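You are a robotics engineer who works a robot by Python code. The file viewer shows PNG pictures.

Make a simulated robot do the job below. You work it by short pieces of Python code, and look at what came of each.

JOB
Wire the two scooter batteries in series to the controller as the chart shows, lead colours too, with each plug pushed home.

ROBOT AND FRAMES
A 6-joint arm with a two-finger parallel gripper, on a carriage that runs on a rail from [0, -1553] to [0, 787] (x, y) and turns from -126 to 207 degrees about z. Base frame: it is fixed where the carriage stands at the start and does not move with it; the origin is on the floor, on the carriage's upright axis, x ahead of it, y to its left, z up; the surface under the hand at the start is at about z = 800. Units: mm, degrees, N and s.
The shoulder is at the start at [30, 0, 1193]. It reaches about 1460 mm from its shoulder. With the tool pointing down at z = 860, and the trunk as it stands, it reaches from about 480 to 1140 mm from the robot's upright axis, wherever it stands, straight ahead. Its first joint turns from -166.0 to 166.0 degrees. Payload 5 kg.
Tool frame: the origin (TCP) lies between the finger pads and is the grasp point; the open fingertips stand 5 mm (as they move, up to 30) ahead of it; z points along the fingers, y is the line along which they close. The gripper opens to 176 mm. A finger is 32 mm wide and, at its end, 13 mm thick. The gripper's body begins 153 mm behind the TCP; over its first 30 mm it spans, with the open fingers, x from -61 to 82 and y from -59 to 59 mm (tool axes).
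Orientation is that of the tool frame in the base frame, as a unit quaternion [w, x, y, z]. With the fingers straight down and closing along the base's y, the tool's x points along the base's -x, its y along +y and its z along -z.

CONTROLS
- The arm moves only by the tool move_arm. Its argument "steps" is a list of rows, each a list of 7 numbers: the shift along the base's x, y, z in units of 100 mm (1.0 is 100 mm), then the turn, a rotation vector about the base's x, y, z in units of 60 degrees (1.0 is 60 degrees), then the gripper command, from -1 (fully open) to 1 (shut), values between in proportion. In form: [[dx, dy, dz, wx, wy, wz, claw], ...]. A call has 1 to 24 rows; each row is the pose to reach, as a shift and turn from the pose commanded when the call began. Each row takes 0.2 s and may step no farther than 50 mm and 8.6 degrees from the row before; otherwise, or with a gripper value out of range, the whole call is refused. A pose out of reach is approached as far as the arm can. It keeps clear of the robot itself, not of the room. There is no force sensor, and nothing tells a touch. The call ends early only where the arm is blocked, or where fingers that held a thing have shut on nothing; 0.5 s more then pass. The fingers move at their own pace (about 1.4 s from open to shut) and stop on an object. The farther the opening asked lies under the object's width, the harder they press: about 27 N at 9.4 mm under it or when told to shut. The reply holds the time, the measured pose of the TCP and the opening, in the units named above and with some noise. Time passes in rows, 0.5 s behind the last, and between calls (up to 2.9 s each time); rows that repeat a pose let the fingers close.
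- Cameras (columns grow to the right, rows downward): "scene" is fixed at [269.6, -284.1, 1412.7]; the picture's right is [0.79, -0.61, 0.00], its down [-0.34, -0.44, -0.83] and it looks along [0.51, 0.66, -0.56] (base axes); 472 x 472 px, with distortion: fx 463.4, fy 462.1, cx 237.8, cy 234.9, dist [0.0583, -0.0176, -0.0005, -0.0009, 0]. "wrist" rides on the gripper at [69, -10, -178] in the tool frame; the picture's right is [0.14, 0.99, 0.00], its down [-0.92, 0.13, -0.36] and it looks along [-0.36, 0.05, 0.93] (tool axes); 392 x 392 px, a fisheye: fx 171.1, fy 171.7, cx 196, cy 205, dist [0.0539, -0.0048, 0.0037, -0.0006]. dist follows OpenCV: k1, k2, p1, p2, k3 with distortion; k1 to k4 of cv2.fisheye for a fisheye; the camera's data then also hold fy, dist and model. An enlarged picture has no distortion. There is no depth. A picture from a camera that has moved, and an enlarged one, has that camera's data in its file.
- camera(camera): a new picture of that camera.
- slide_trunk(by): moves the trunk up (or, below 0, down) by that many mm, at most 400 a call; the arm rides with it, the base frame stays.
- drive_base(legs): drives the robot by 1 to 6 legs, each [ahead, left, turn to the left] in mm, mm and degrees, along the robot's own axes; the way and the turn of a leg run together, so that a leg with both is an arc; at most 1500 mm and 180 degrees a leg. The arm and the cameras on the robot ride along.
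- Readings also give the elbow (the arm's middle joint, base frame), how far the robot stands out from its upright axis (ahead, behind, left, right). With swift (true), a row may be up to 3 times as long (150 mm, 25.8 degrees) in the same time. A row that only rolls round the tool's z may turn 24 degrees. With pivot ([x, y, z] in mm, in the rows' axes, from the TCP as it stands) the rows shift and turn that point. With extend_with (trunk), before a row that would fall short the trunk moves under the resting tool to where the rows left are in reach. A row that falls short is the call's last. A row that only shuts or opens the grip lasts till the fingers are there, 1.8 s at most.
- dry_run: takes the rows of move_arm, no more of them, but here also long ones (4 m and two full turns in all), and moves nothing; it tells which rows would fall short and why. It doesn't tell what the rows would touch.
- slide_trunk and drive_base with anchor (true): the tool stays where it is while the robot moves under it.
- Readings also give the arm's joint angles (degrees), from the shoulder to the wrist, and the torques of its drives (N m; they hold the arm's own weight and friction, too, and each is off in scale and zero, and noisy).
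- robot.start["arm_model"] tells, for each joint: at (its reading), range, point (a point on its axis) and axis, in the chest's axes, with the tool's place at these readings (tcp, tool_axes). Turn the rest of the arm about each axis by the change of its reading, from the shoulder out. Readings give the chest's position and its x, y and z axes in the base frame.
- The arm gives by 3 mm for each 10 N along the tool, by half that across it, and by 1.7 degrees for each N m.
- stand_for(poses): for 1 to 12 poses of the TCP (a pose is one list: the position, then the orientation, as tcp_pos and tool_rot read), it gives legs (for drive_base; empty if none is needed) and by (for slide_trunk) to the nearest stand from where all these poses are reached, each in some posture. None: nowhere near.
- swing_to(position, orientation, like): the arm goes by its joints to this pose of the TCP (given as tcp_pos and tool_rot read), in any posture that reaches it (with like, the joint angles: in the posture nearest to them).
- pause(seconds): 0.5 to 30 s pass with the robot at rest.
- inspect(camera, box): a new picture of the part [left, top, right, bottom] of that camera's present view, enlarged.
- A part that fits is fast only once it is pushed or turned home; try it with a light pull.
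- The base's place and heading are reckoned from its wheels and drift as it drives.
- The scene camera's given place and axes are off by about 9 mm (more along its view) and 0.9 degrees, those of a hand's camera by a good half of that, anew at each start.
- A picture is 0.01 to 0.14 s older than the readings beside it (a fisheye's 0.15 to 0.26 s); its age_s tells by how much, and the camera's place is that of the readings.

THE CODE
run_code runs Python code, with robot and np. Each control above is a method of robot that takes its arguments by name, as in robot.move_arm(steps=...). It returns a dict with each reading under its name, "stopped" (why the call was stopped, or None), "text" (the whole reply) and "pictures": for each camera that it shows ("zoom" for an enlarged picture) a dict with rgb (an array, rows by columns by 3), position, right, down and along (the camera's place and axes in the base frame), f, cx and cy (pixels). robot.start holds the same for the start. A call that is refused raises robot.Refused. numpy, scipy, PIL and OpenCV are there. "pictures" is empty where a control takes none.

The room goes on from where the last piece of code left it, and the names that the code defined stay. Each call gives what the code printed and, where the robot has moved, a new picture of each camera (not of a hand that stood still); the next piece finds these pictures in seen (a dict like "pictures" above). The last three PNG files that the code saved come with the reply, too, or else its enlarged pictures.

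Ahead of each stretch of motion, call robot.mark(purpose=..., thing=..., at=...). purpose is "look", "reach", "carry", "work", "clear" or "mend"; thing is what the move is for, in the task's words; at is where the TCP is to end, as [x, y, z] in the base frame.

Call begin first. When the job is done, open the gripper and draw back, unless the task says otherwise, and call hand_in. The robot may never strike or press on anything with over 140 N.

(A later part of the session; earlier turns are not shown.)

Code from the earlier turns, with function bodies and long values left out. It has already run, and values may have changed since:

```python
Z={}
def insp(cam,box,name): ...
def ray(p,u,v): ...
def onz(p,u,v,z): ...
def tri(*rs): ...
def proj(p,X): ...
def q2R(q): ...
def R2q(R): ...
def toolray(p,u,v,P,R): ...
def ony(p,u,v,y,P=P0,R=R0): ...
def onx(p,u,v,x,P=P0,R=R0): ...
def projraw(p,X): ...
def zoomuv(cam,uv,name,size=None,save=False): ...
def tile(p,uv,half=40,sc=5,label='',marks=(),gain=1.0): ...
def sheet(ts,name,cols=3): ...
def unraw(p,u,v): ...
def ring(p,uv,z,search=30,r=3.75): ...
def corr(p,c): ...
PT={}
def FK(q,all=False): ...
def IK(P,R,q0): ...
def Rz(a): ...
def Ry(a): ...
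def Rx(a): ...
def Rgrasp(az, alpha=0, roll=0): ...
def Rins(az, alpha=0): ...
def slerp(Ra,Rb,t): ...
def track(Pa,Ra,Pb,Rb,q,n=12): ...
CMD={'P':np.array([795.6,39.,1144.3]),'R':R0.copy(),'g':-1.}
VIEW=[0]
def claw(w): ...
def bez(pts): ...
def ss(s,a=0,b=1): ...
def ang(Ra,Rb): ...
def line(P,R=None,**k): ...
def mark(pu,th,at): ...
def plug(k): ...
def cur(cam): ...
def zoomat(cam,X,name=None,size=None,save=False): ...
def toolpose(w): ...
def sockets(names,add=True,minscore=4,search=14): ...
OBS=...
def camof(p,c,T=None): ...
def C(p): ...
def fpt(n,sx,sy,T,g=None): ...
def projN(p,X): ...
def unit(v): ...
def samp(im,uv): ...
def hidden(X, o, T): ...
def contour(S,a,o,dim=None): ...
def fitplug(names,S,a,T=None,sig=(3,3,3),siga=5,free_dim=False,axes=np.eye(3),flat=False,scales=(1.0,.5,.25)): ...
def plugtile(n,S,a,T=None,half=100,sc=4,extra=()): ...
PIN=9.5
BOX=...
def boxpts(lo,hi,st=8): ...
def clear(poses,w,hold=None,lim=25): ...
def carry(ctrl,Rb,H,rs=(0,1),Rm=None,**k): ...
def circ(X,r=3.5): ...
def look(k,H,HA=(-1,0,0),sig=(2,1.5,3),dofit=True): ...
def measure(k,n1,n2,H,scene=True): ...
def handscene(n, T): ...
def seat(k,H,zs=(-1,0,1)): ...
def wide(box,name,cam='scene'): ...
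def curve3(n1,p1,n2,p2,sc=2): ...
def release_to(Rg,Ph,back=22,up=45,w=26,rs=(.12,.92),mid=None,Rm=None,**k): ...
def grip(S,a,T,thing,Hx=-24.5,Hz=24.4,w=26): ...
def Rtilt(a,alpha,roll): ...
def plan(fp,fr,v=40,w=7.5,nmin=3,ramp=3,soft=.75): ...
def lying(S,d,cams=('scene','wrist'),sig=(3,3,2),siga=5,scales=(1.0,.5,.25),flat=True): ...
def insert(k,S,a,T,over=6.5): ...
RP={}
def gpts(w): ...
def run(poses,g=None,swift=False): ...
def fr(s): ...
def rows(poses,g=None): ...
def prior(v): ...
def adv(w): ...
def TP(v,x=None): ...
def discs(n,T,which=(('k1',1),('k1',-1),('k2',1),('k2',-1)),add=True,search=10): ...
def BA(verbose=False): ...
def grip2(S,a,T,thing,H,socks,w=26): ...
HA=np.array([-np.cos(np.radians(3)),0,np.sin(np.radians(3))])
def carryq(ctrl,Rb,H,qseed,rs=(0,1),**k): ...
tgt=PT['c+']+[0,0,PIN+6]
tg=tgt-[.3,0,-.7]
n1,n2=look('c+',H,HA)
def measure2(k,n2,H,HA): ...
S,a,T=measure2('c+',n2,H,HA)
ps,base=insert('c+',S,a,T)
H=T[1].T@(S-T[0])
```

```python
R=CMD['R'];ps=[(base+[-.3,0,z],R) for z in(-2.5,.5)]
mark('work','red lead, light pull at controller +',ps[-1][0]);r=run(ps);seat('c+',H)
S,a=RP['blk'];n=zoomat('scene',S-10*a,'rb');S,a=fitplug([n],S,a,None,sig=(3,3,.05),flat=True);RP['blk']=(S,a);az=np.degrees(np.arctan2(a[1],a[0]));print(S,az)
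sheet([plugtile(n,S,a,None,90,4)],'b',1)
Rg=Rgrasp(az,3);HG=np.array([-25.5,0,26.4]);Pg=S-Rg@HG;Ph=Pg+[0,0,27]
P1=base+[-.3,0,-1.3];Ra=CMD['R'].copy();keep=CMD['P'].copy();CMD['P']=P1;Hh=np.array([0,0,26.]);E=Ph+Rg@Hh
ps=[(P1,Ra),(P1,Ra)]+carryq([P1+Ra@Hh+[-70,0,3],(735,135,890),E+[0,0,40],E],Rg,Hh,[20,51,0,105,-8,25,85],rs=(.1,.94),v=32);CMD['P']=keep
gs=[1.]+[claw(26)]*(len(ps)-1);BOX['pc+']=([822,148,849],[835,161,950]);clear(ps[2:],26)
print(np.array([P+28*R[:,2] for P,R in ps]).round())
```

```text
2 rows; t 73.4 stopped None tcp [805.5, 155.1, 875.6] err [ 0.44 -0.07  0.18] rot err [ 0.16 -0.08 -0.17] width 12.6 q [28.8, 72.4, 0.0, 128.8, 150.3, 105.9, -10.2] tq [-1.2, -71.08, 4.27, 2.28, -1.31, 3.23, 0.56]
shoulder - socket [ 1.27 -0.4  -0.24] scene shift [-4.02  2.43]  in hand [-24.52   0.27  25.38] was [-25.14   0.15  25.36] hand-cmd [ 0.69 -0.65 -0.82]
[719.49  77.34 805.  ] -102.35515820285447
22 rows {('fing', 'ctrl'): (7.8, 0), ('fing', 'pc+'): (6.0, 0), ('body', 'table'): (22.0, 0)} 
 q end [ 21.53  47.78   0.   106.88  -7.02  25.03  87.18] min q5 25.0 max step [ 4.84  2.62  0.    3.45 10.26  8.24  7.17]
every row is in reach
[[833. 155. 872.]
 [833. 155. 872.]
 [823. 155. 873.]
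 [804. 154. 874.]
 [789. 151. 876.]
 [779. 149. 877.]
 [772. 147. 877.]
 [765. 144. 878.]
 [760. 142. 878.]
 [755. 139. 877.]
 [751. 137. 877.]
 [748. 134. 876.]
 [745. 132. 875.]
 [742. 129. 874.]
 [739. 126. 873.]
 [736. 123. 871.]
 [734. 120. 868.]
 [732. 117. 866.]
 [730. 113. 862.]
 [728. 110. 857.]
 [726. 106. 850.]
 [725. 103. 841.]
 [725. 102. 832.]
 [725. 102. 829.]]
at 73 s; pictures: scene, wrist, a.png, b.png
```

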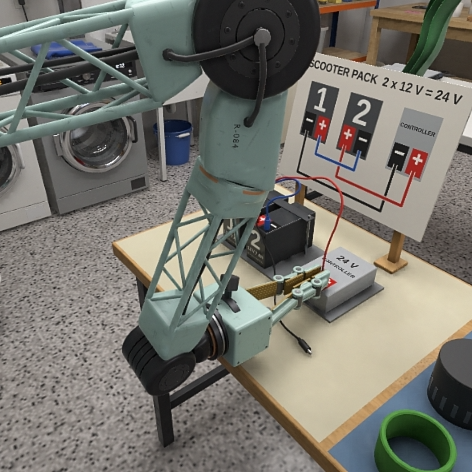

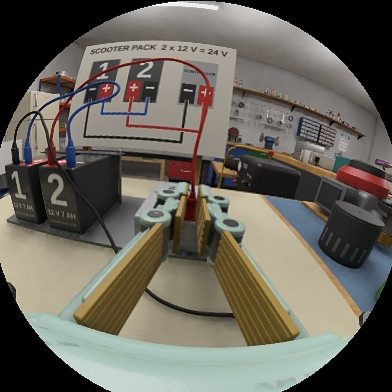

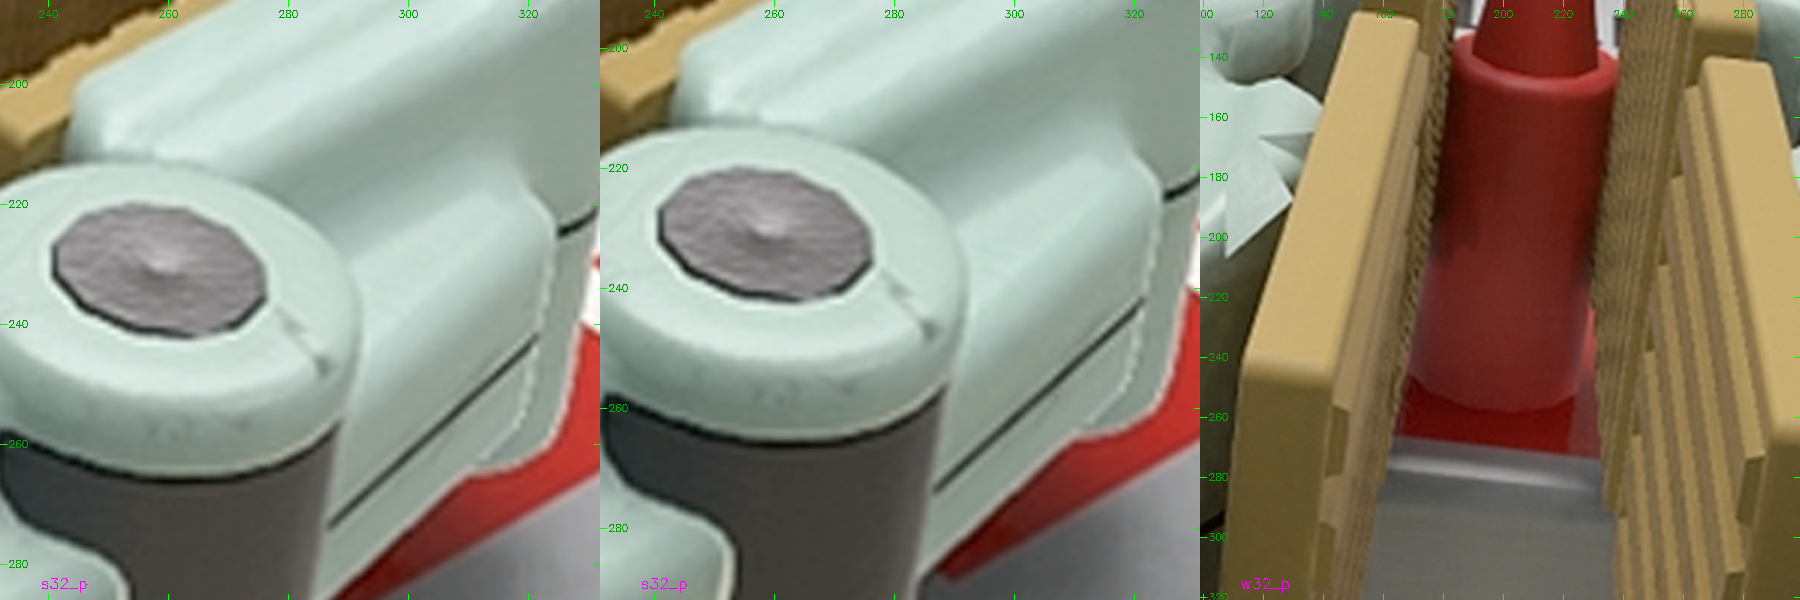

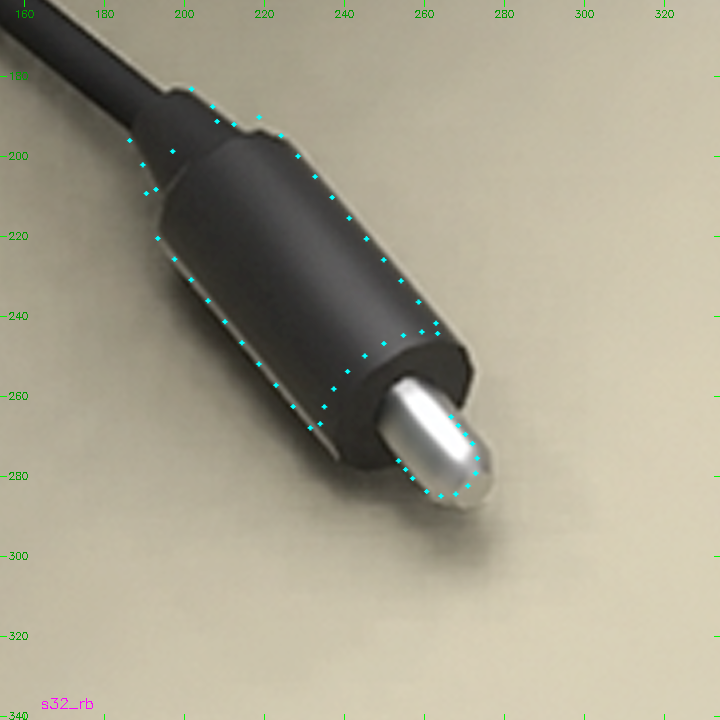

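```python
mark('work','red lead, light pull at controller +',base+[-.3,0,2.2]);r=run([(base+[-.3,0,2.2],R)]);seat('c+',H)
```

```text
1 rows; t 73.8 stopped None tcp [805.6, 155.9, 875.3] err [ 0.54  0.73 -1.82] rot err [ 0.08  0.08 -0.08] width 12.6 q [28.7, 72.3, 0.0, 128.9, 150.3, 105.6, -10.2] tq [-0.75, -76.49, 4.14, 2.68, -1.24, 4.89, 0.32]
shoulder - socket [ 1.21  0.43 -0.57] scene shift [-2.21  2.06]  in hand [-24.61   0.18  25.38] was [-25.14   0.15  25.36] hand-cmd [ 0.75  0.09 -2.66]
at 74 s; pictures: scene, wrist, a.png
```

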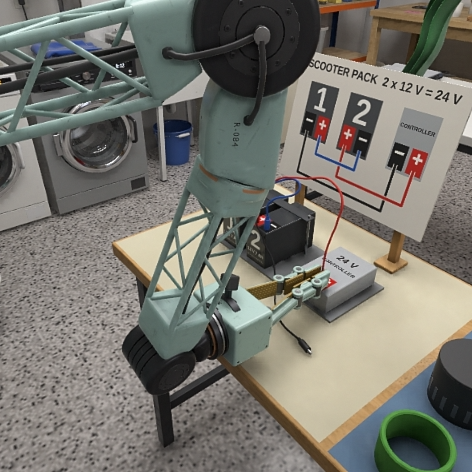

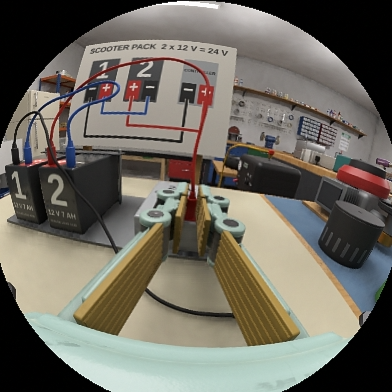

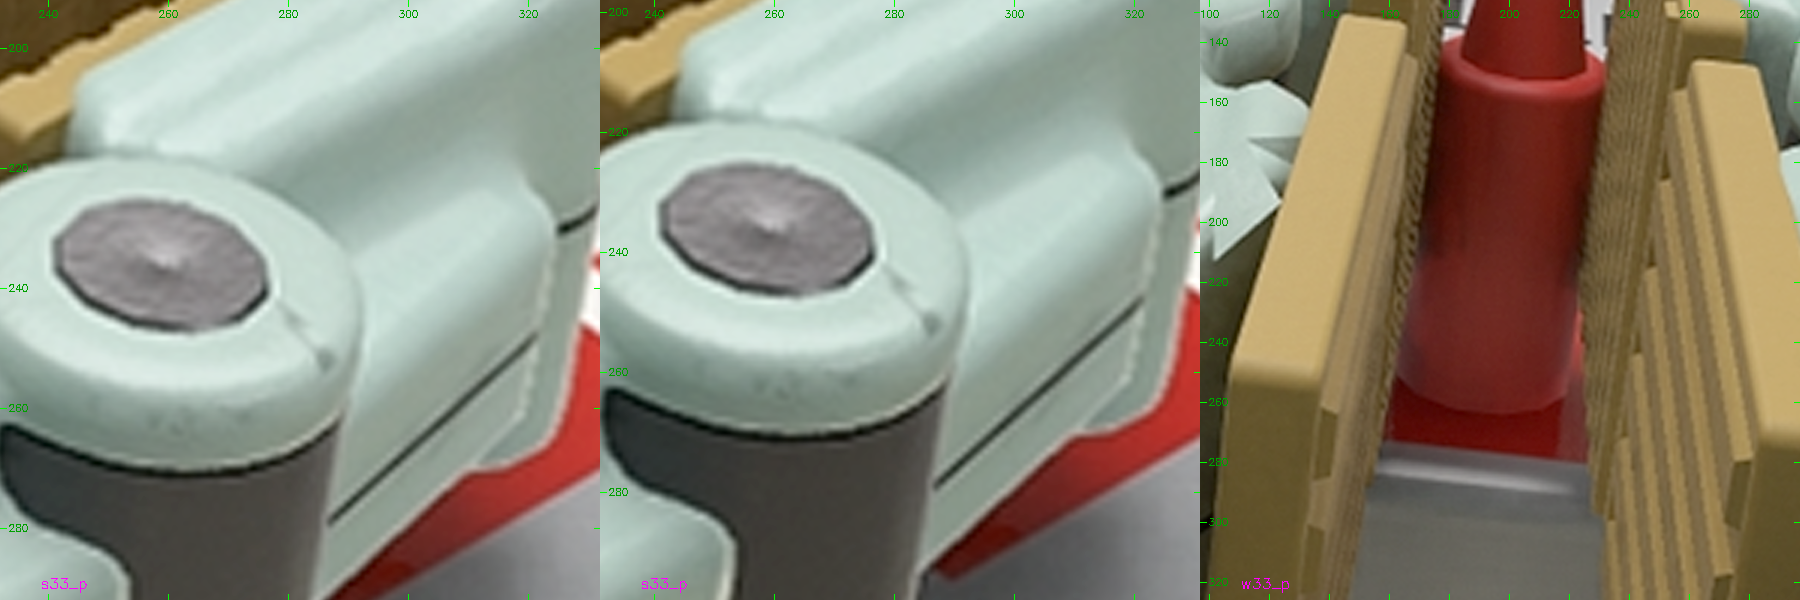

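```python
def need_swift(ps): return bool(max(np.linalg.norm(np.diff(np.vstack([np.zeros(7),np.array(rows(ps))])[:,3:6],axis=0),axis=1))*60>8.5)
ps[0]=ps[1]=(P1+[0,0,.6],Ra)
mark('clear','red lead, plug in controller +',ps[1][0]);r=run(ps[:2],gs[:2])
mark('reach','black lead, plug for controller -',Pg);r=run(ps[2:],gs[2:],swift=need_swift(ps[2:]))
T=TP(VIEW[0]);sockets(['c-'],minscore=5,search=20);print(discs(zoomat('scene',T[0]-40*T[1][:,2],'h'),T));BA()
S,a,T=lying(RP['blk'][0]+RP['blk'][1],RP['blk'][1],sig=(3,3,.7))
```

```text
2 rows; t 74.5 stopped None tcp [805.9, 155.8, 874.8] err [0.84 0.63 0.58] rot err [-0.16  0.08  0.  ] width 26.2 q [28.8, 72.4, 0.0, 128.7, 150.3, 105.8, -10.5] tq [0.87, -71.37, 3.8, 1.7, -0.45, 3.07, 0.51]
22 rows; t 79.3 stopped None tcp [725.1, 102.5, 857.9] err [-0.14 -1.07  0.87] rot err [ 0.37 -0.2   0.09] width 26.2 q [21.9, 47.8, 0.0, 106.9, -6.1, 24.9, 86.2] tq [1.01, -72.54, 5.61, -10.66, -0.01, -0.39, 0.34]
c- [1.08 0.42] 3.58 8.4
[('k1', 1, array([-1.73,  1.67,  1.05]), 0.65), ('k1', -1, array([-3.31,  1.48,  1.06]), 0.65), ('k2', 1, array([-1.32,  1.43,  1.06]), 0.74), ('k2', -1, array([-3.34,  1.4 ,  1.06]), 0.75)]
cost 8.0 base offset [ 0.62 -0.21 -0.18 -0.03] view [ 0.32  0.04 -0.38  0.02 -0.03 -0.1  24.59  0.15]
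shoulder [719.01  76.45 805.51] az -103.3 in tool [-24.88  -1.27  52.96] [-1.   -0.01  0.05] hand-cmd [ 0.79 -0.76  0.26]
at 79 s; pictures: scene, wrist, a.png
```

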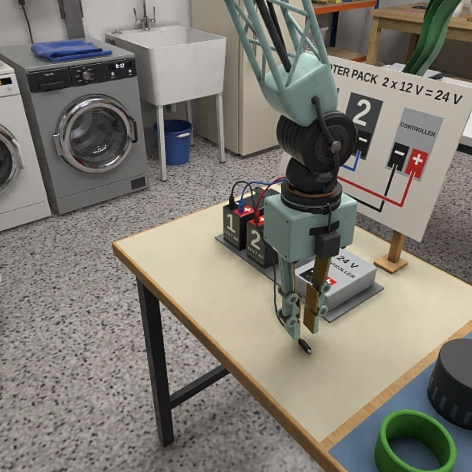

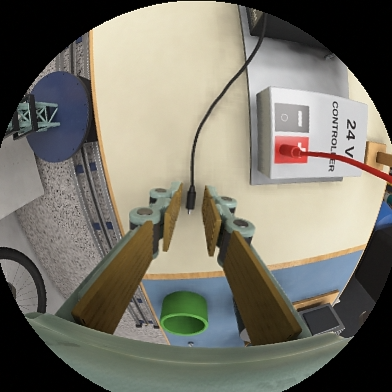

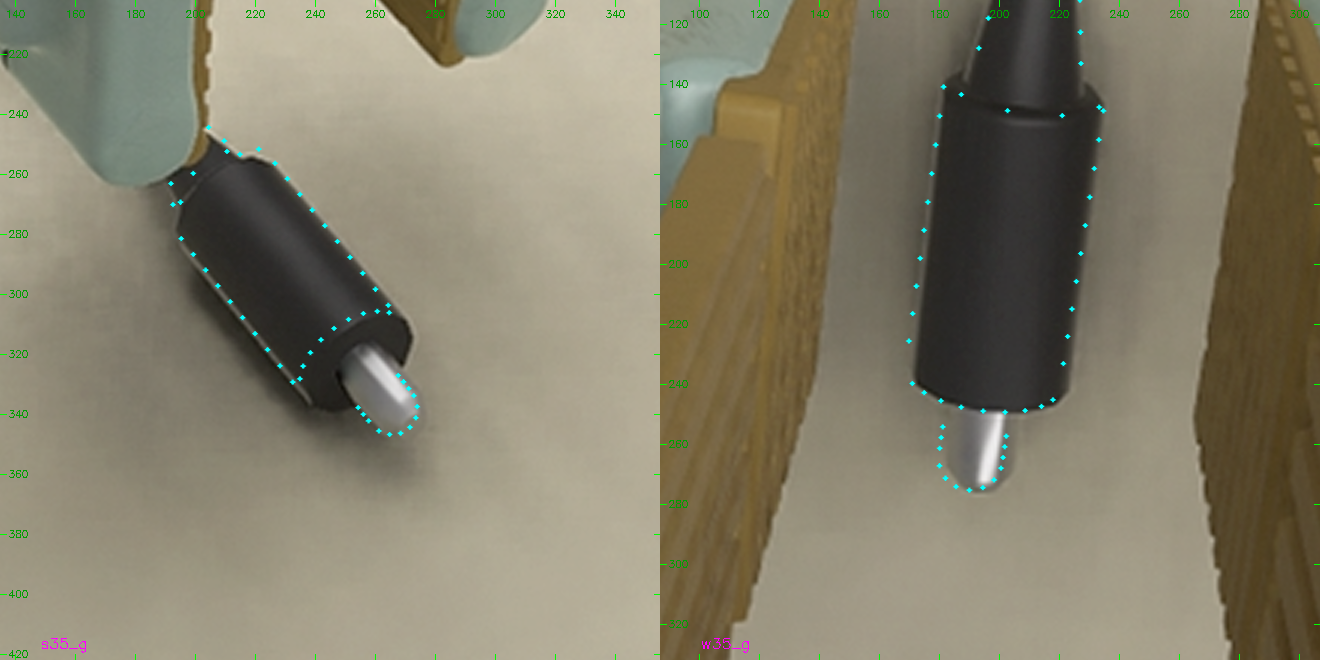

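```python
S=np.array([719.4,76.3,805.0]);a=Rz(-102.6)@np.array([1.,0,0])
H,HA,T=grip2(S,a,T,'black lead, plug for controller -',np.array([-25.3,0,26.3]),['c-'])
Sg=T[0]+T[1]@H;H=H+np.array([-.44,0,1])*(Sg[2]-805.0);H[1]=.1;HA=np.array([-np.cos(np.radians(3)),0,np.sin(np.radians(3))]);print(H)
tg=PT['c-']+[0,0,PIN+6]+[.5,.3,-.4]
ps=carryq([(722,90,870),(755,175,900),tg+[-28,3,22],tg],Rins(-2,3),H,[28,72,0,129,150,105,-10],rs=(.04,.82),v=32);clear(ps,12,H,lim=40)
print(np.array([P+R@H for P,R in ps]).round())
```

```text
5 rows; t 81.0 stopped None tcp [725.4, 103.2, 830.4] err [1.08 0.3  0.53] rot err [0.48 0.03 0.1 ] width 12.3 q [21.9, 49.9, 0.0, 106.9, -6.7, 23.0, 86.8] tq [-0.89, -73.39, 3.34, -11.52, 0.05, -0.33, 0.34]
c- [3.92 1.46] 3.58 8.3
[('k1', 1, array([-2.79,  2.05,  1.05]), 0.64), ('k1', -1, array([-0.91,  1.02,  1.05]), 0.63), ('k2', 1, array([-2.62,  1.7 ,  1.06]), 0.69), ('k2', -1, array([-1.07,  0.81,  1.06]), 0.69)]
cost 9.7 base offset [ 0.52 -0.15 -0.28 -0.01] view [ 0.14  0.05 -0.63 -0.01  0.03  0.03 23.54 -0.19]
shoulder [718.28  76.45 805.99] az -105.2 in tool [-26.83  -0.79  24.68] [-1.   -0.05  0.05] hand-cmd [ 0.77  0.64 -0.45]
[-27.26   0.1   25.67]
22 rows {('fing', 'table'): (11.7, 0), ('body', 'leads'): (37.7, 0), ('plug', 'table'): (9.6, 0), ('fing', 'pc+'): (3.7, 21), ('plug', 'pc+'): (21.3, 19), ('fing', 'leads'): (0.9, 21), ('plug', 'ctrl'): (5.4, 21), ('plug', 'leads'): (24.8, 20), ('fing', 'ctrl'): (26.3, 21)} 
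 q end [ 23.77  71.07   0.   132.08 157.02 108.45  -8.84] min q5 23.0 max step [ 4.9   2.79  0.    3.97 10.36  8.92  7.62]
every row is in reach
[[719.  78. 816.]
 [721.  85. 829.]
 [725.  94. 842.]
 [729. 102. 851.]
 [733. 110. 858.]
 [737. 117. 863.]
 [740. 124. 868.]
 [744. 130. 871.]
 [748. 136. 874.]
 [752. 141. 877.]
 [756. 147. 879.]
 [760. 152. 881.]
 [765. 157. 882.]
 [769. 162. 883.]
 [774. 167. 884.]
 [780. 171. 884.]
 [786. 176. 883.]
 [793. 180. 882.]
 [802. 185. 879.]
 [816. 189. 873.]
 [827. 189. 866.]
 [829. 189. 864.]]
at 81 s; pictures: scene, wrist, a.png
```

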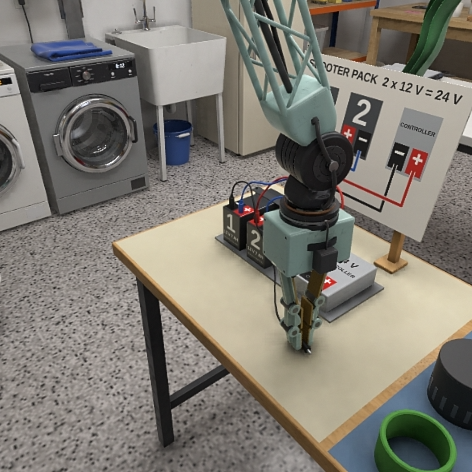

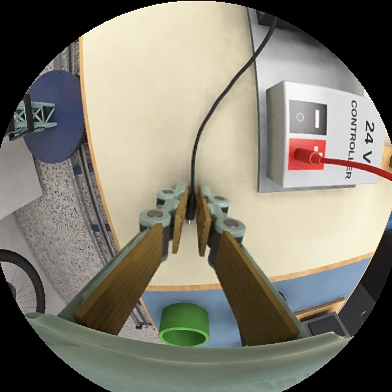

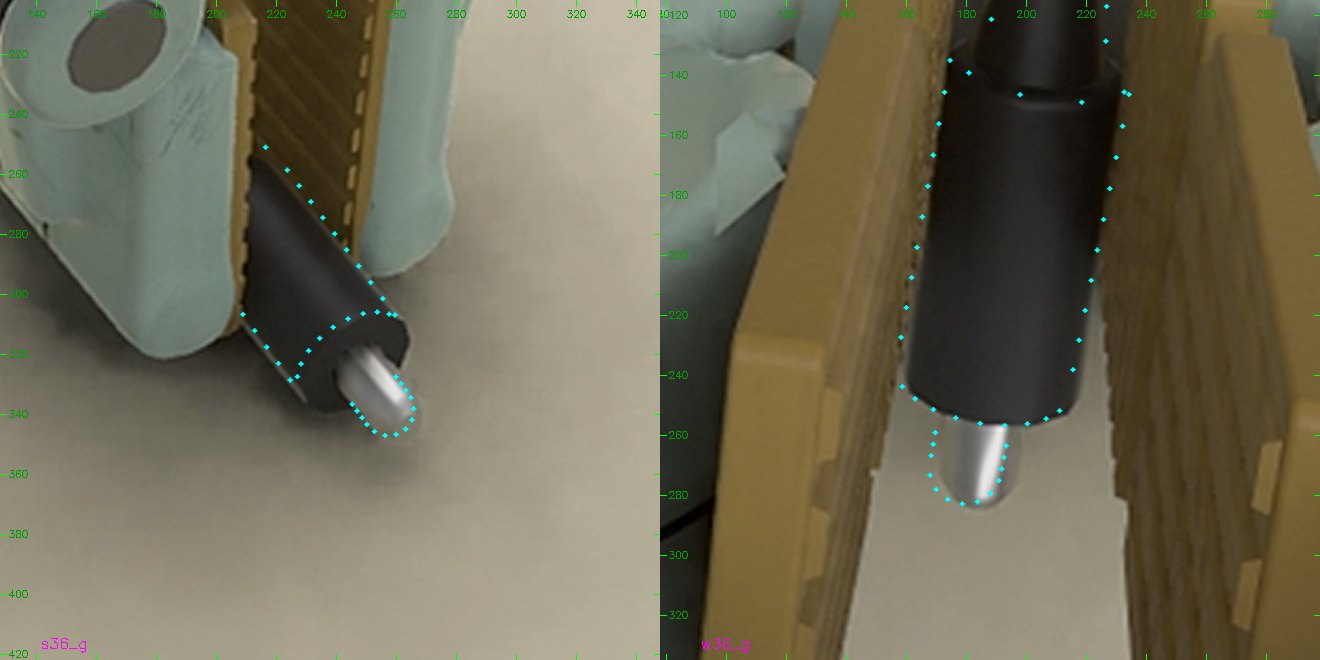

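```python
b_,e=tri(ray(C('s36_g'),259,339.3),ray(C('w36_g'),184.3,272.3));Hm=T[1].T@(b_-T[0])-7*HA;print(b_,e,Hm)
H=(H+Hm)/2;H[1]=.15
ps=carryq([(722,90,870),(755,178,900),tg+[-28,4,22],tg],Rins(-2,3),H,[28,72,0,129,150,105,-10],rs=(.04,.82),v=32)
mark('carry','black lead, plug for controller -',ps[-1][0]);r=run(ps,swift=need_swift(ps))
n1,n2=look('c-',H,HA);S,a,T=measure2('c-',n2,H,HA)
```

```text
[717.15  69.21 805.53] [0.26056510513887937, 0.260565105138781] [-27.12  -0.33  25.1 ]
22 rows; t 85.7 stopped None tcp [805.9, 189.5, 893.9] err [ 0.7  -0.32  1.17] rot err [-0.05 -0.24  0.22] width 12.3 q [24.0, 71.2, 0.0, 132.0, 156.7, 108.7, -9.0] tq [-0.68, -69.86, 5.11, 3.51, -0.62, 3.15, 0.3]
discs [('k1', 1, array([-4.42,  2.61,  1.01]), 0.53), ('k1', -1, array([-2.28,  3.66,  1.01]), 0.5), ('k2', 1, array([-4.48,  2.49,  1.03]), 0.49), ('k2', -1, array([-2.95,  3.27,  1.02]), 0.51)]
ring [179.31 309.25] 3.4933970915976875 9.281589465077904
cost 14.8 base offset [ 0.3  -0.22 -0.33 -0.03] view [-1.09 -0.52 -0.65 -0.05  0.06 -0.09 23.46 -0.21]
in hand [-27.27   0.14  25.38] [-1.    0.    0.04] axis [-0.01 -0.   -1.  ] ball - socket [-0.03 -0.46  8.56] shoulder - socket [ 0.   -0.43 15.66] hand-cmd [-0.57 -0.71  0.57]
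at 86 s; pictures: scene, wrist, b.png, a.png
```

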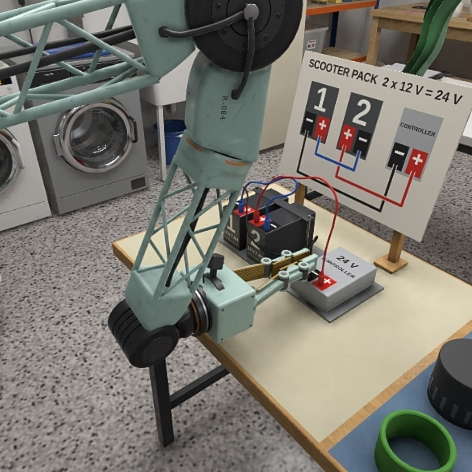

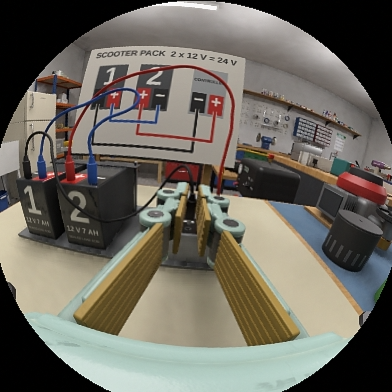

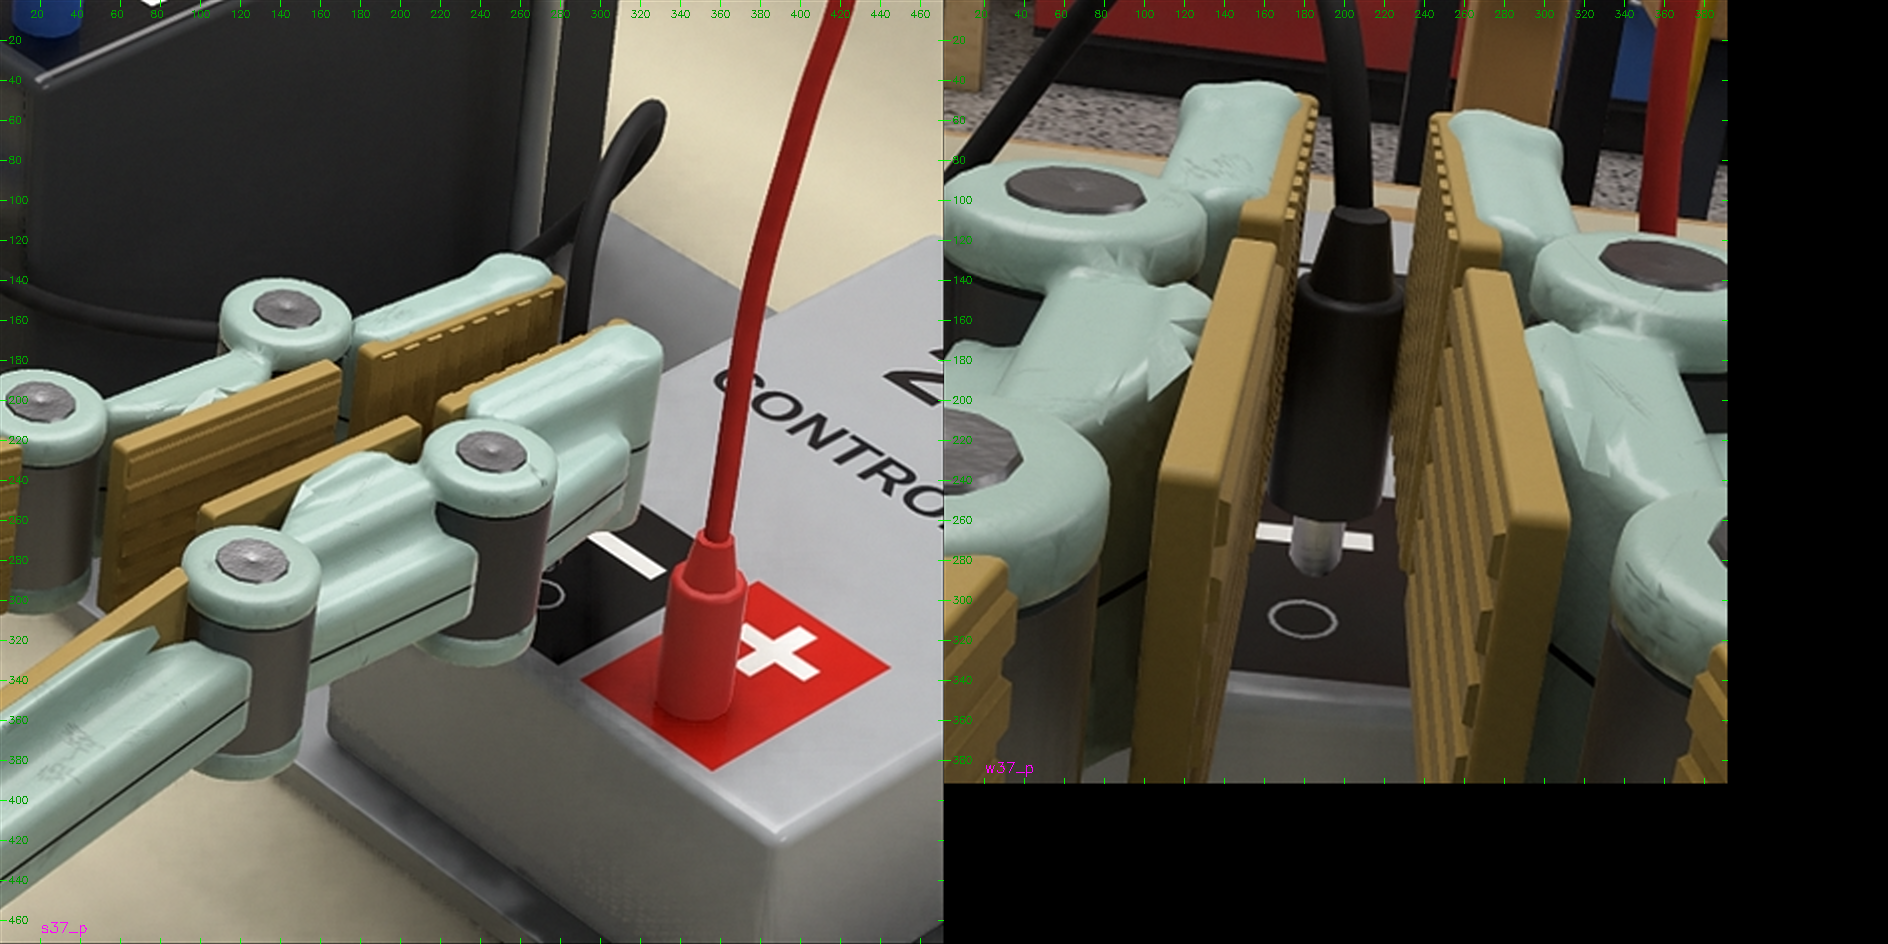

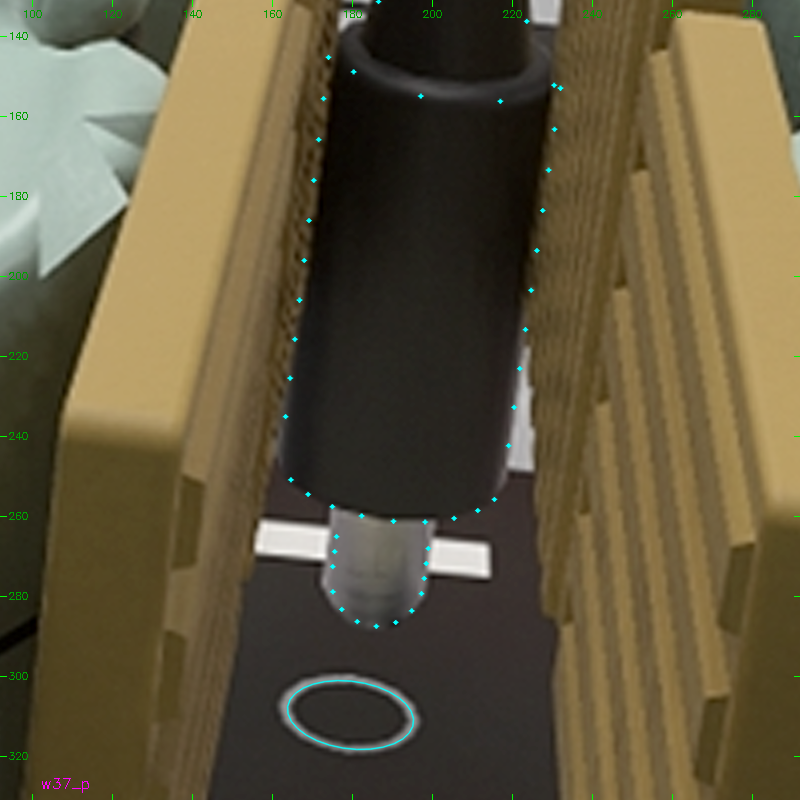

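```python
H=T[1].T@(S-T[0]);ps,base=insert('c-',S,a,T)
mark('work','black lead, plug into controller -',ps[-1][0]);r=run(ps);seat('c-',H)
```

```text
7 rows; t 87.4 stopped None tcp [805.3, 188.0, 877.1] err [ 0.21 -2.16  6.62] rot err [-0.03 -0.99 -0.03] width 12.3 q [24.0, 73.5, 0.0, 130.6, 156.6, 110.6, -9.1] tq [-1.85, -53.56, 3.96, 6.82, 0.06, -3.6, 0.28]
shoulder - socket [ 1.16 -0.87  1.66] scene shift [-4.26 -0.28]  in hand [-25.22   0.    25.42] was [-27.27   0.14  25.38] hand-cmd [ 0.03 -1.69  6.29]
at 87 s; pictures: scene, wrist, a.png
```

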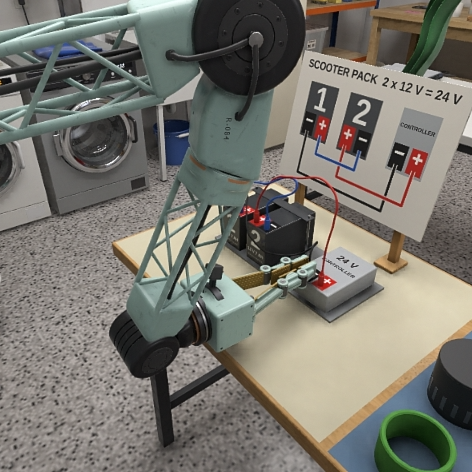

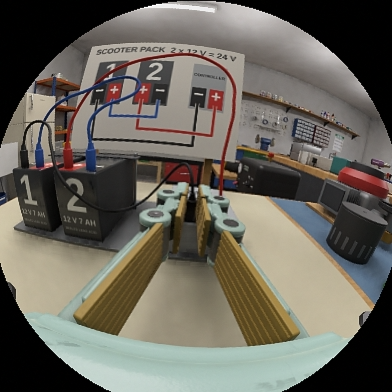

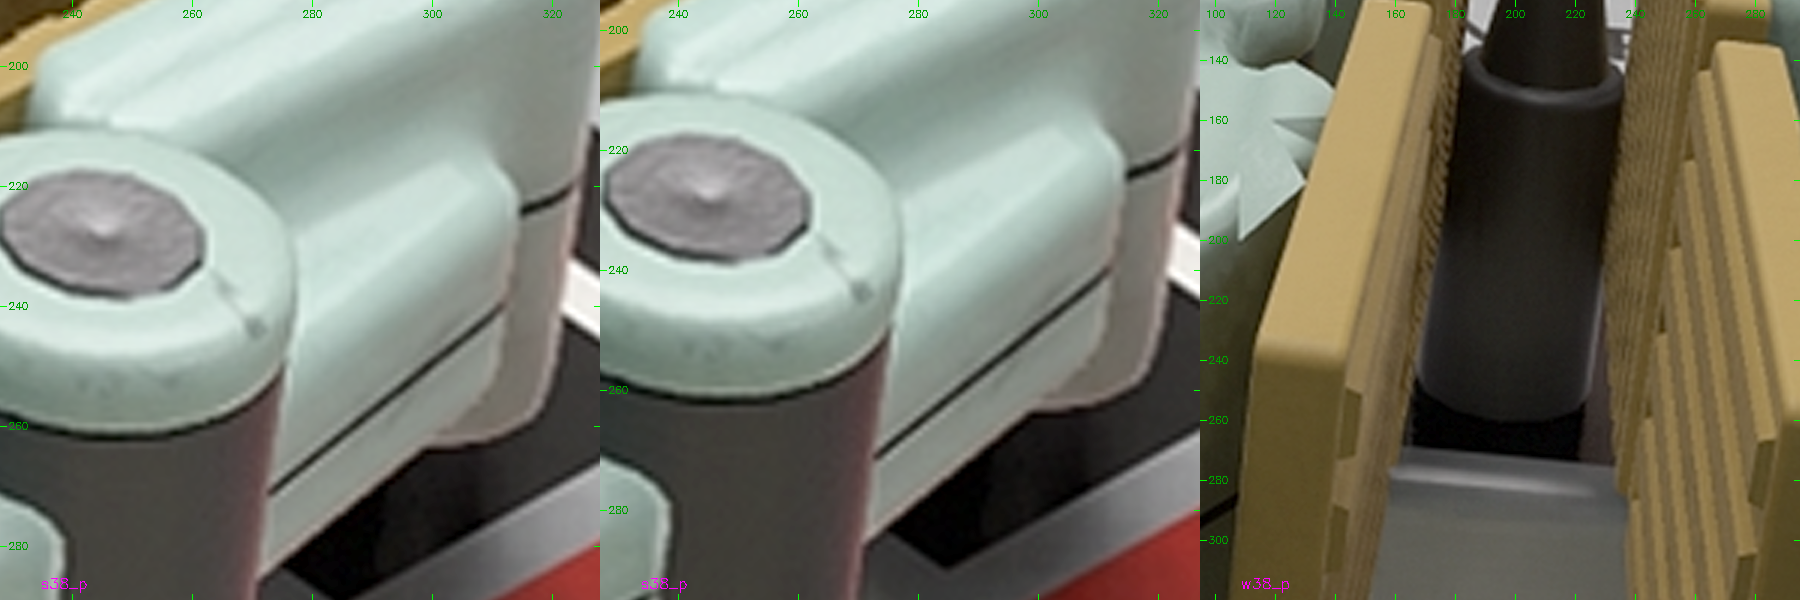

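```python
R=CMD['R'];ps=[(base+[-.3,0,z],R) for z in(-1.5,1.9)]
mark('work','black lead, light pull at controller -',ps[-1][0]);r=run(ps);seat('c-',H)
P1=base+[-.3,0,-.3];Ra=R.copy();Pe=np.array([690,192,960.]);Re=Rins(-2,12)
ps=[(P1,Ra),(P1,Ra)]+plan(bez([P1,P1-70*Ra[:,2],Pe+[10,0,-50],Pe]),lambda s:slerp(Ra,Re,ss(s,.25,1)),v=32);gs=[1.]+[claw(18)]*(len(ps)-1)
clear(ps[2:],18)
```

```text
2 rows; t 88.0 stopped None tcp [805.8, 188.0, 877.5] err [ 1.01 -2.16 -1.38] rot err [ 0.07 -0.02 -0.11] width 12.3 q [24.0, 72.8, 0.0, 131.1, 156.8, 109.3, -8.9] tq [-1.33, -74.79, 3.51, 5.75, -1.34, 4.78, 0.32]
shoulder - socket [ 0.79 -0.96  1.97] scene shift [-3.31 -0.77]  in hand [-25.04   0.13  25.4 ] was [-27.27   0.14  25.38] hand-cmd [ 0.48 -1.7  -1.51]
8 rows {('fing', 'ctrl'): (10.9, 0), ('fing', 'leads'): (-1.3, 0), ('fing', 'pc+'): (5.9, 0), ('body', 'table'): (24.8, 0)} 
 q end [ 29.95  62.41   0.   149.24 151.52 106.04 -14.82] min q5 106.0 max step [1.51 4.03 0.   4.2  2.21 3.87 2.37]
would fall short: row 6, 7, 8 (row 6: joint 3 at its end (1 is at the shoulder); short by 13.0 mm and 1.0 degrees; the last pose is in reach with the trunk moved by 50.0 mm; with extend_with the robot looks for a place from which the rows are in reach)
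at 88 s; pictures: scene, wrist, a.png
```

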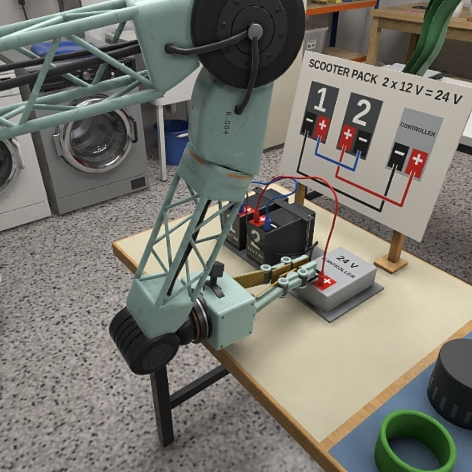

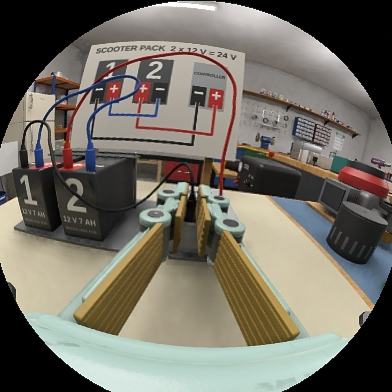

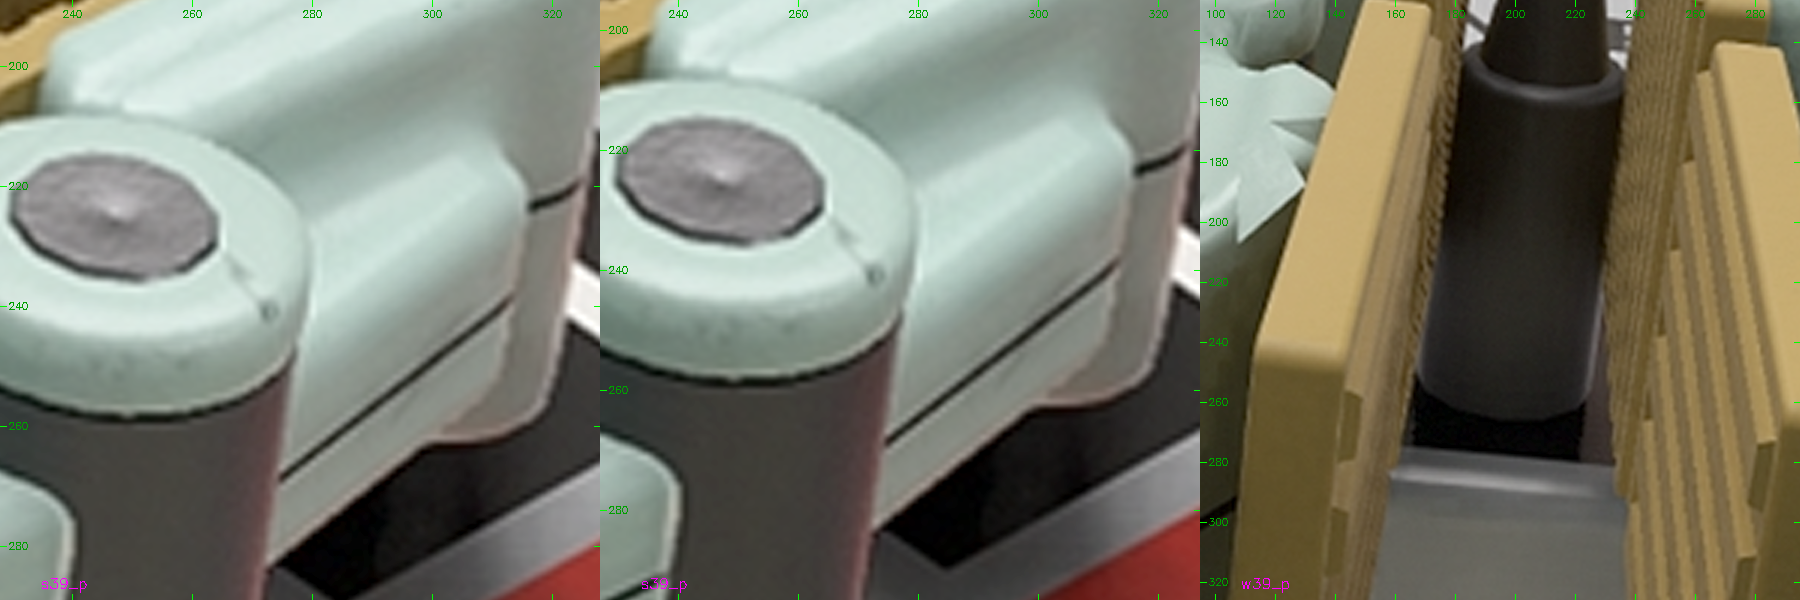

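```python
Pe=np.array([705,185,955.]);Re=Rins(2,28)
ps=[(P1,Ra),(P1,Ra)]+plan(bez([P1,P1-70*Ra[:,2],Pe+[10,0,-50],Pe]),lambda s:slerp(Ra,Re,ss(s,.2,1)),v=30,w=6)
gs=[1.]+[claw(18)]*4+[-1.]*(len(ps)-5)
clear(ps[2:],18);print(np.array([P+28*R[:,2] for P,R in ps]).round())
assert robot.dry_run(steps=rows(ps))['text'].startswith('every row')
mark('clear','black lead, plug in controller -',Pe);r=run(ps,gs)
ts=[]
for k in['1-','1+','2+','2-','c-','c+']:
    n=zoomat('wrist',PT[k]+[0,0,14],'end'+k);c=C(n);ts.append(tile(Z[n],proj(c,PT[k]+[0,0,14]),100,2,k,gain=1.4))
sheet(ts,'a',3);ts=[]
for k in['1-','1+','2+','2-','c-','c+']:
    n=zoomat('scene',PT[k]+[0,0,14],'end'+k);c=C(n);ts.append(tile(Z[n],proj(c,PT[k]+[0,0,14]),66,3,k,gain=1.4,marks=list(projN(c,circ(PT[k],6)[::2]))+list(projN(c,circ(PT[k]+[0,0,24],6)[::2]))))
sheet(ts,'b',3);wide([205,150,385,330],'sw');pass
```

```text
9 rows {('fing', 'ctrl'): (10.9, 0), ('fing', 'leads'): (-1.3, 0), ('fing', 'pc+'): (5.9, 0), ('body', 'table'): (24.8, 0)} 
 q end [ 30.14  49.87   0.   145.7  150.97  75.43  -8.48] min q5 75.0 max step [1.88 5.6  0.   3.87 2.27 9.79 2.17]
every row is in reach
[[833. 189. 875.]
 [833. 189. 875.]
 [823. 189. 876.]
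 [803. 190. 879.]
 [776. 189. 886.]
 [759. 188. 893.]
 [749. 187. 902.]
 [740. 187. 913.]
 [733. 186. 928.]
 [730. 186. 939.]
 [730. 186. 942.]]
11 rows; t 91.0 stopped None tcp [705.2, 184.6, 955.3] err [ 0.2 -0.4  0.3] rot err [ 0.22 -0.   -0.13] width 176.1 q [30.4, 50.1, 0.0, 145.9, 150.8, 75.8, -8.4] tq [-1.24, -62.12, 4.93, 1.06, -0.53, 2.47, 0.36]
at 91 s; pictures: scene, wrist, a.png, b.png, sw.png
```

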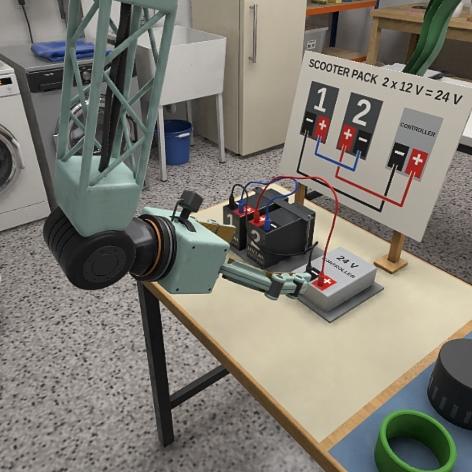

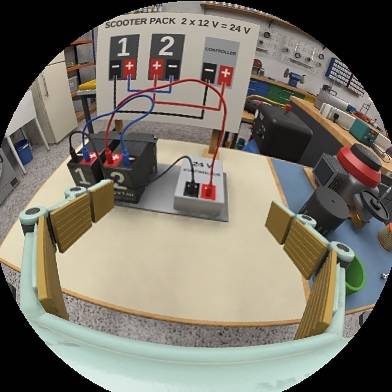

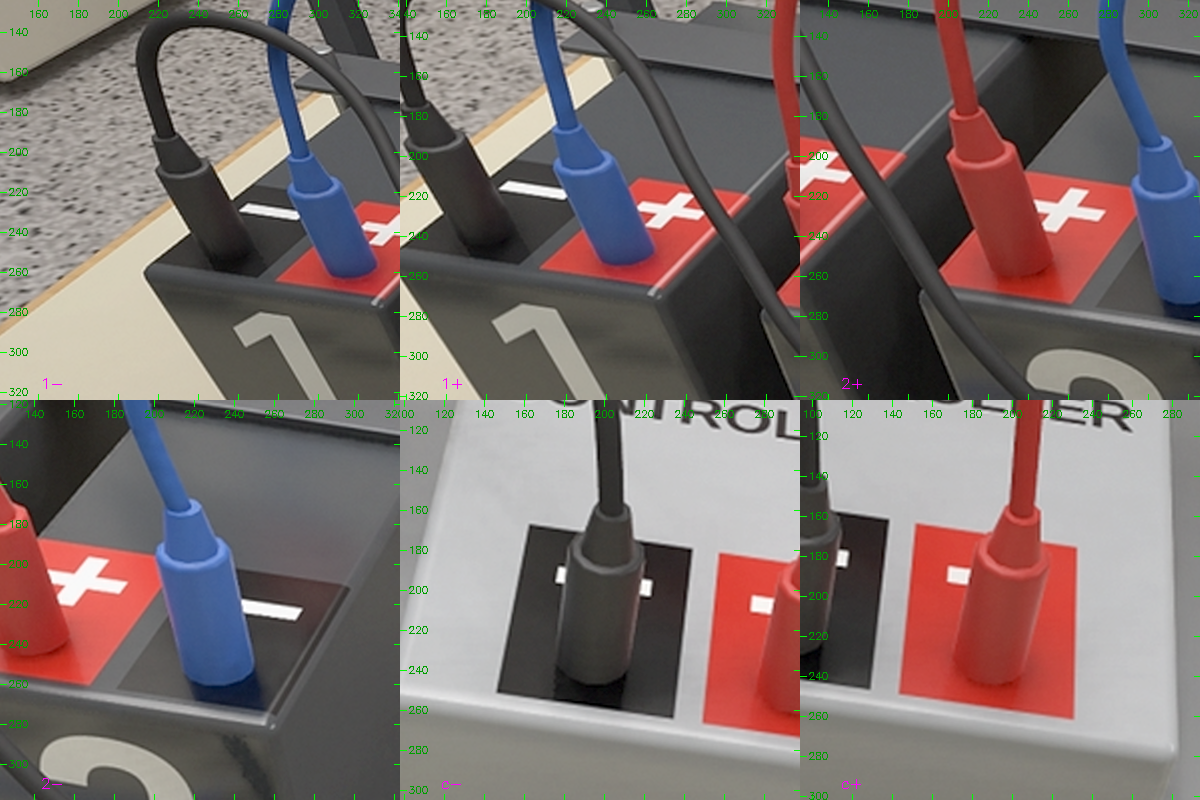

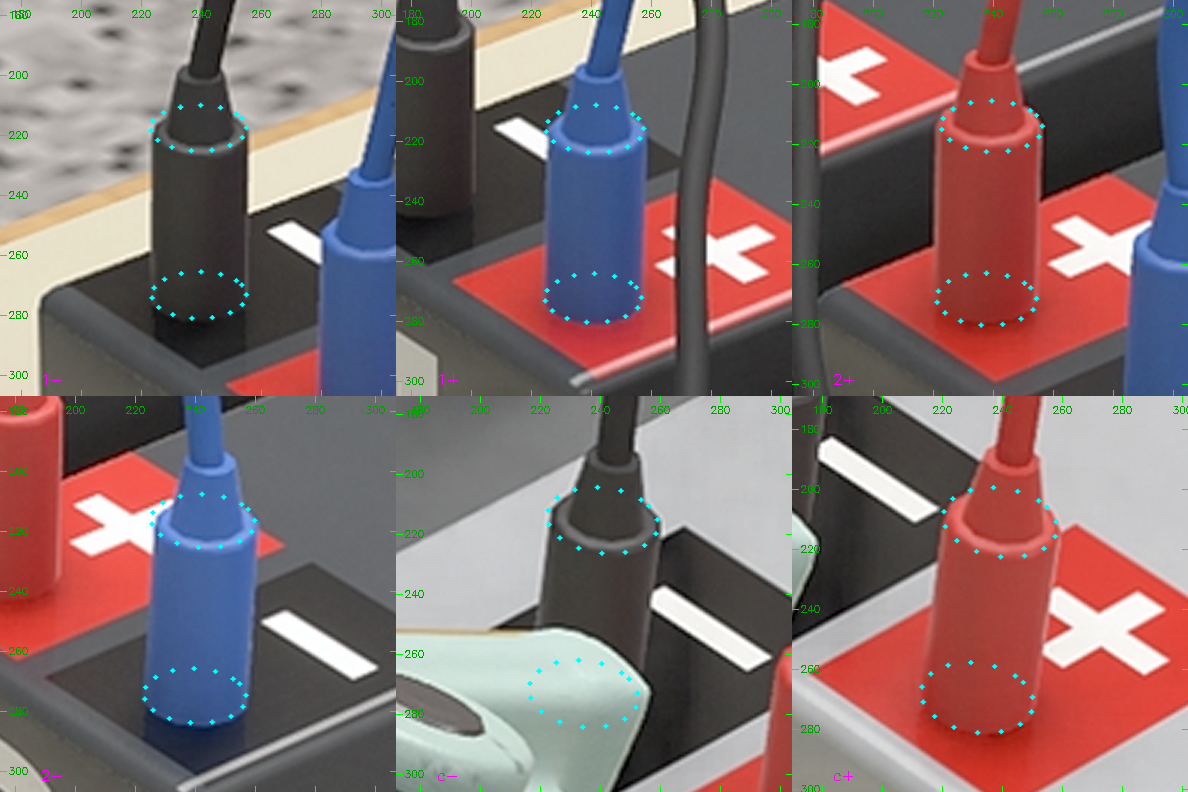

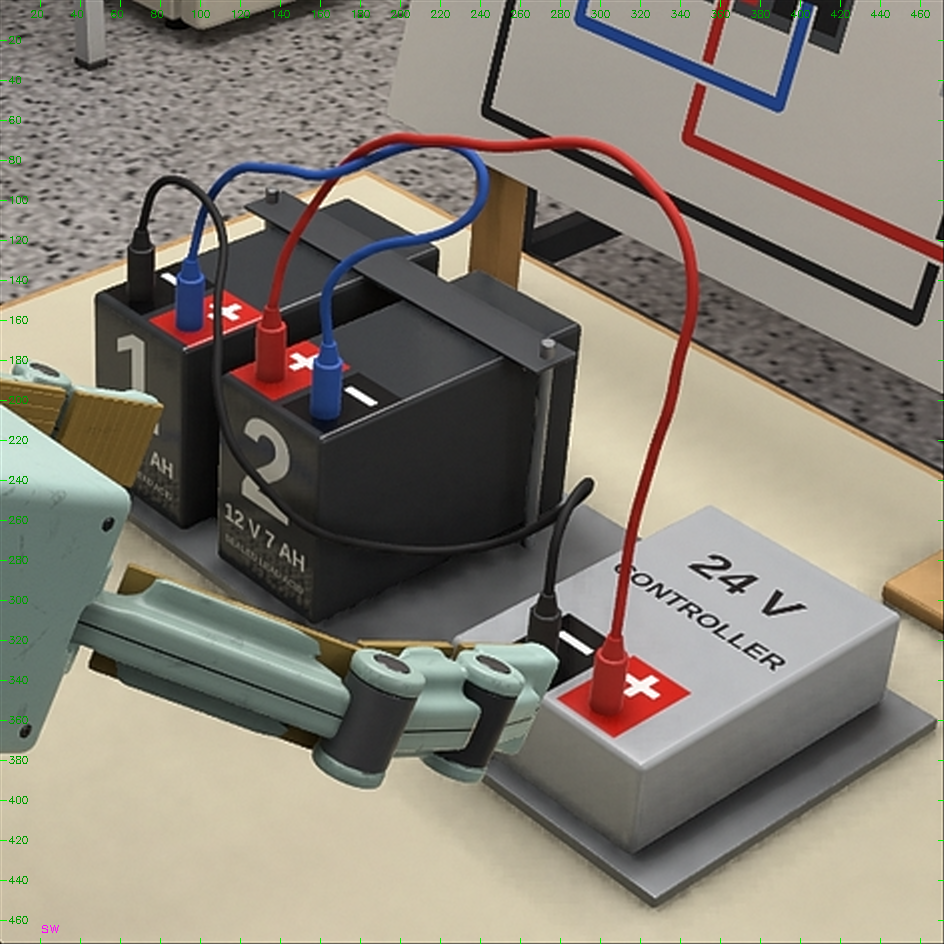

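Request:
hand_in()

```text
Handed in.
```

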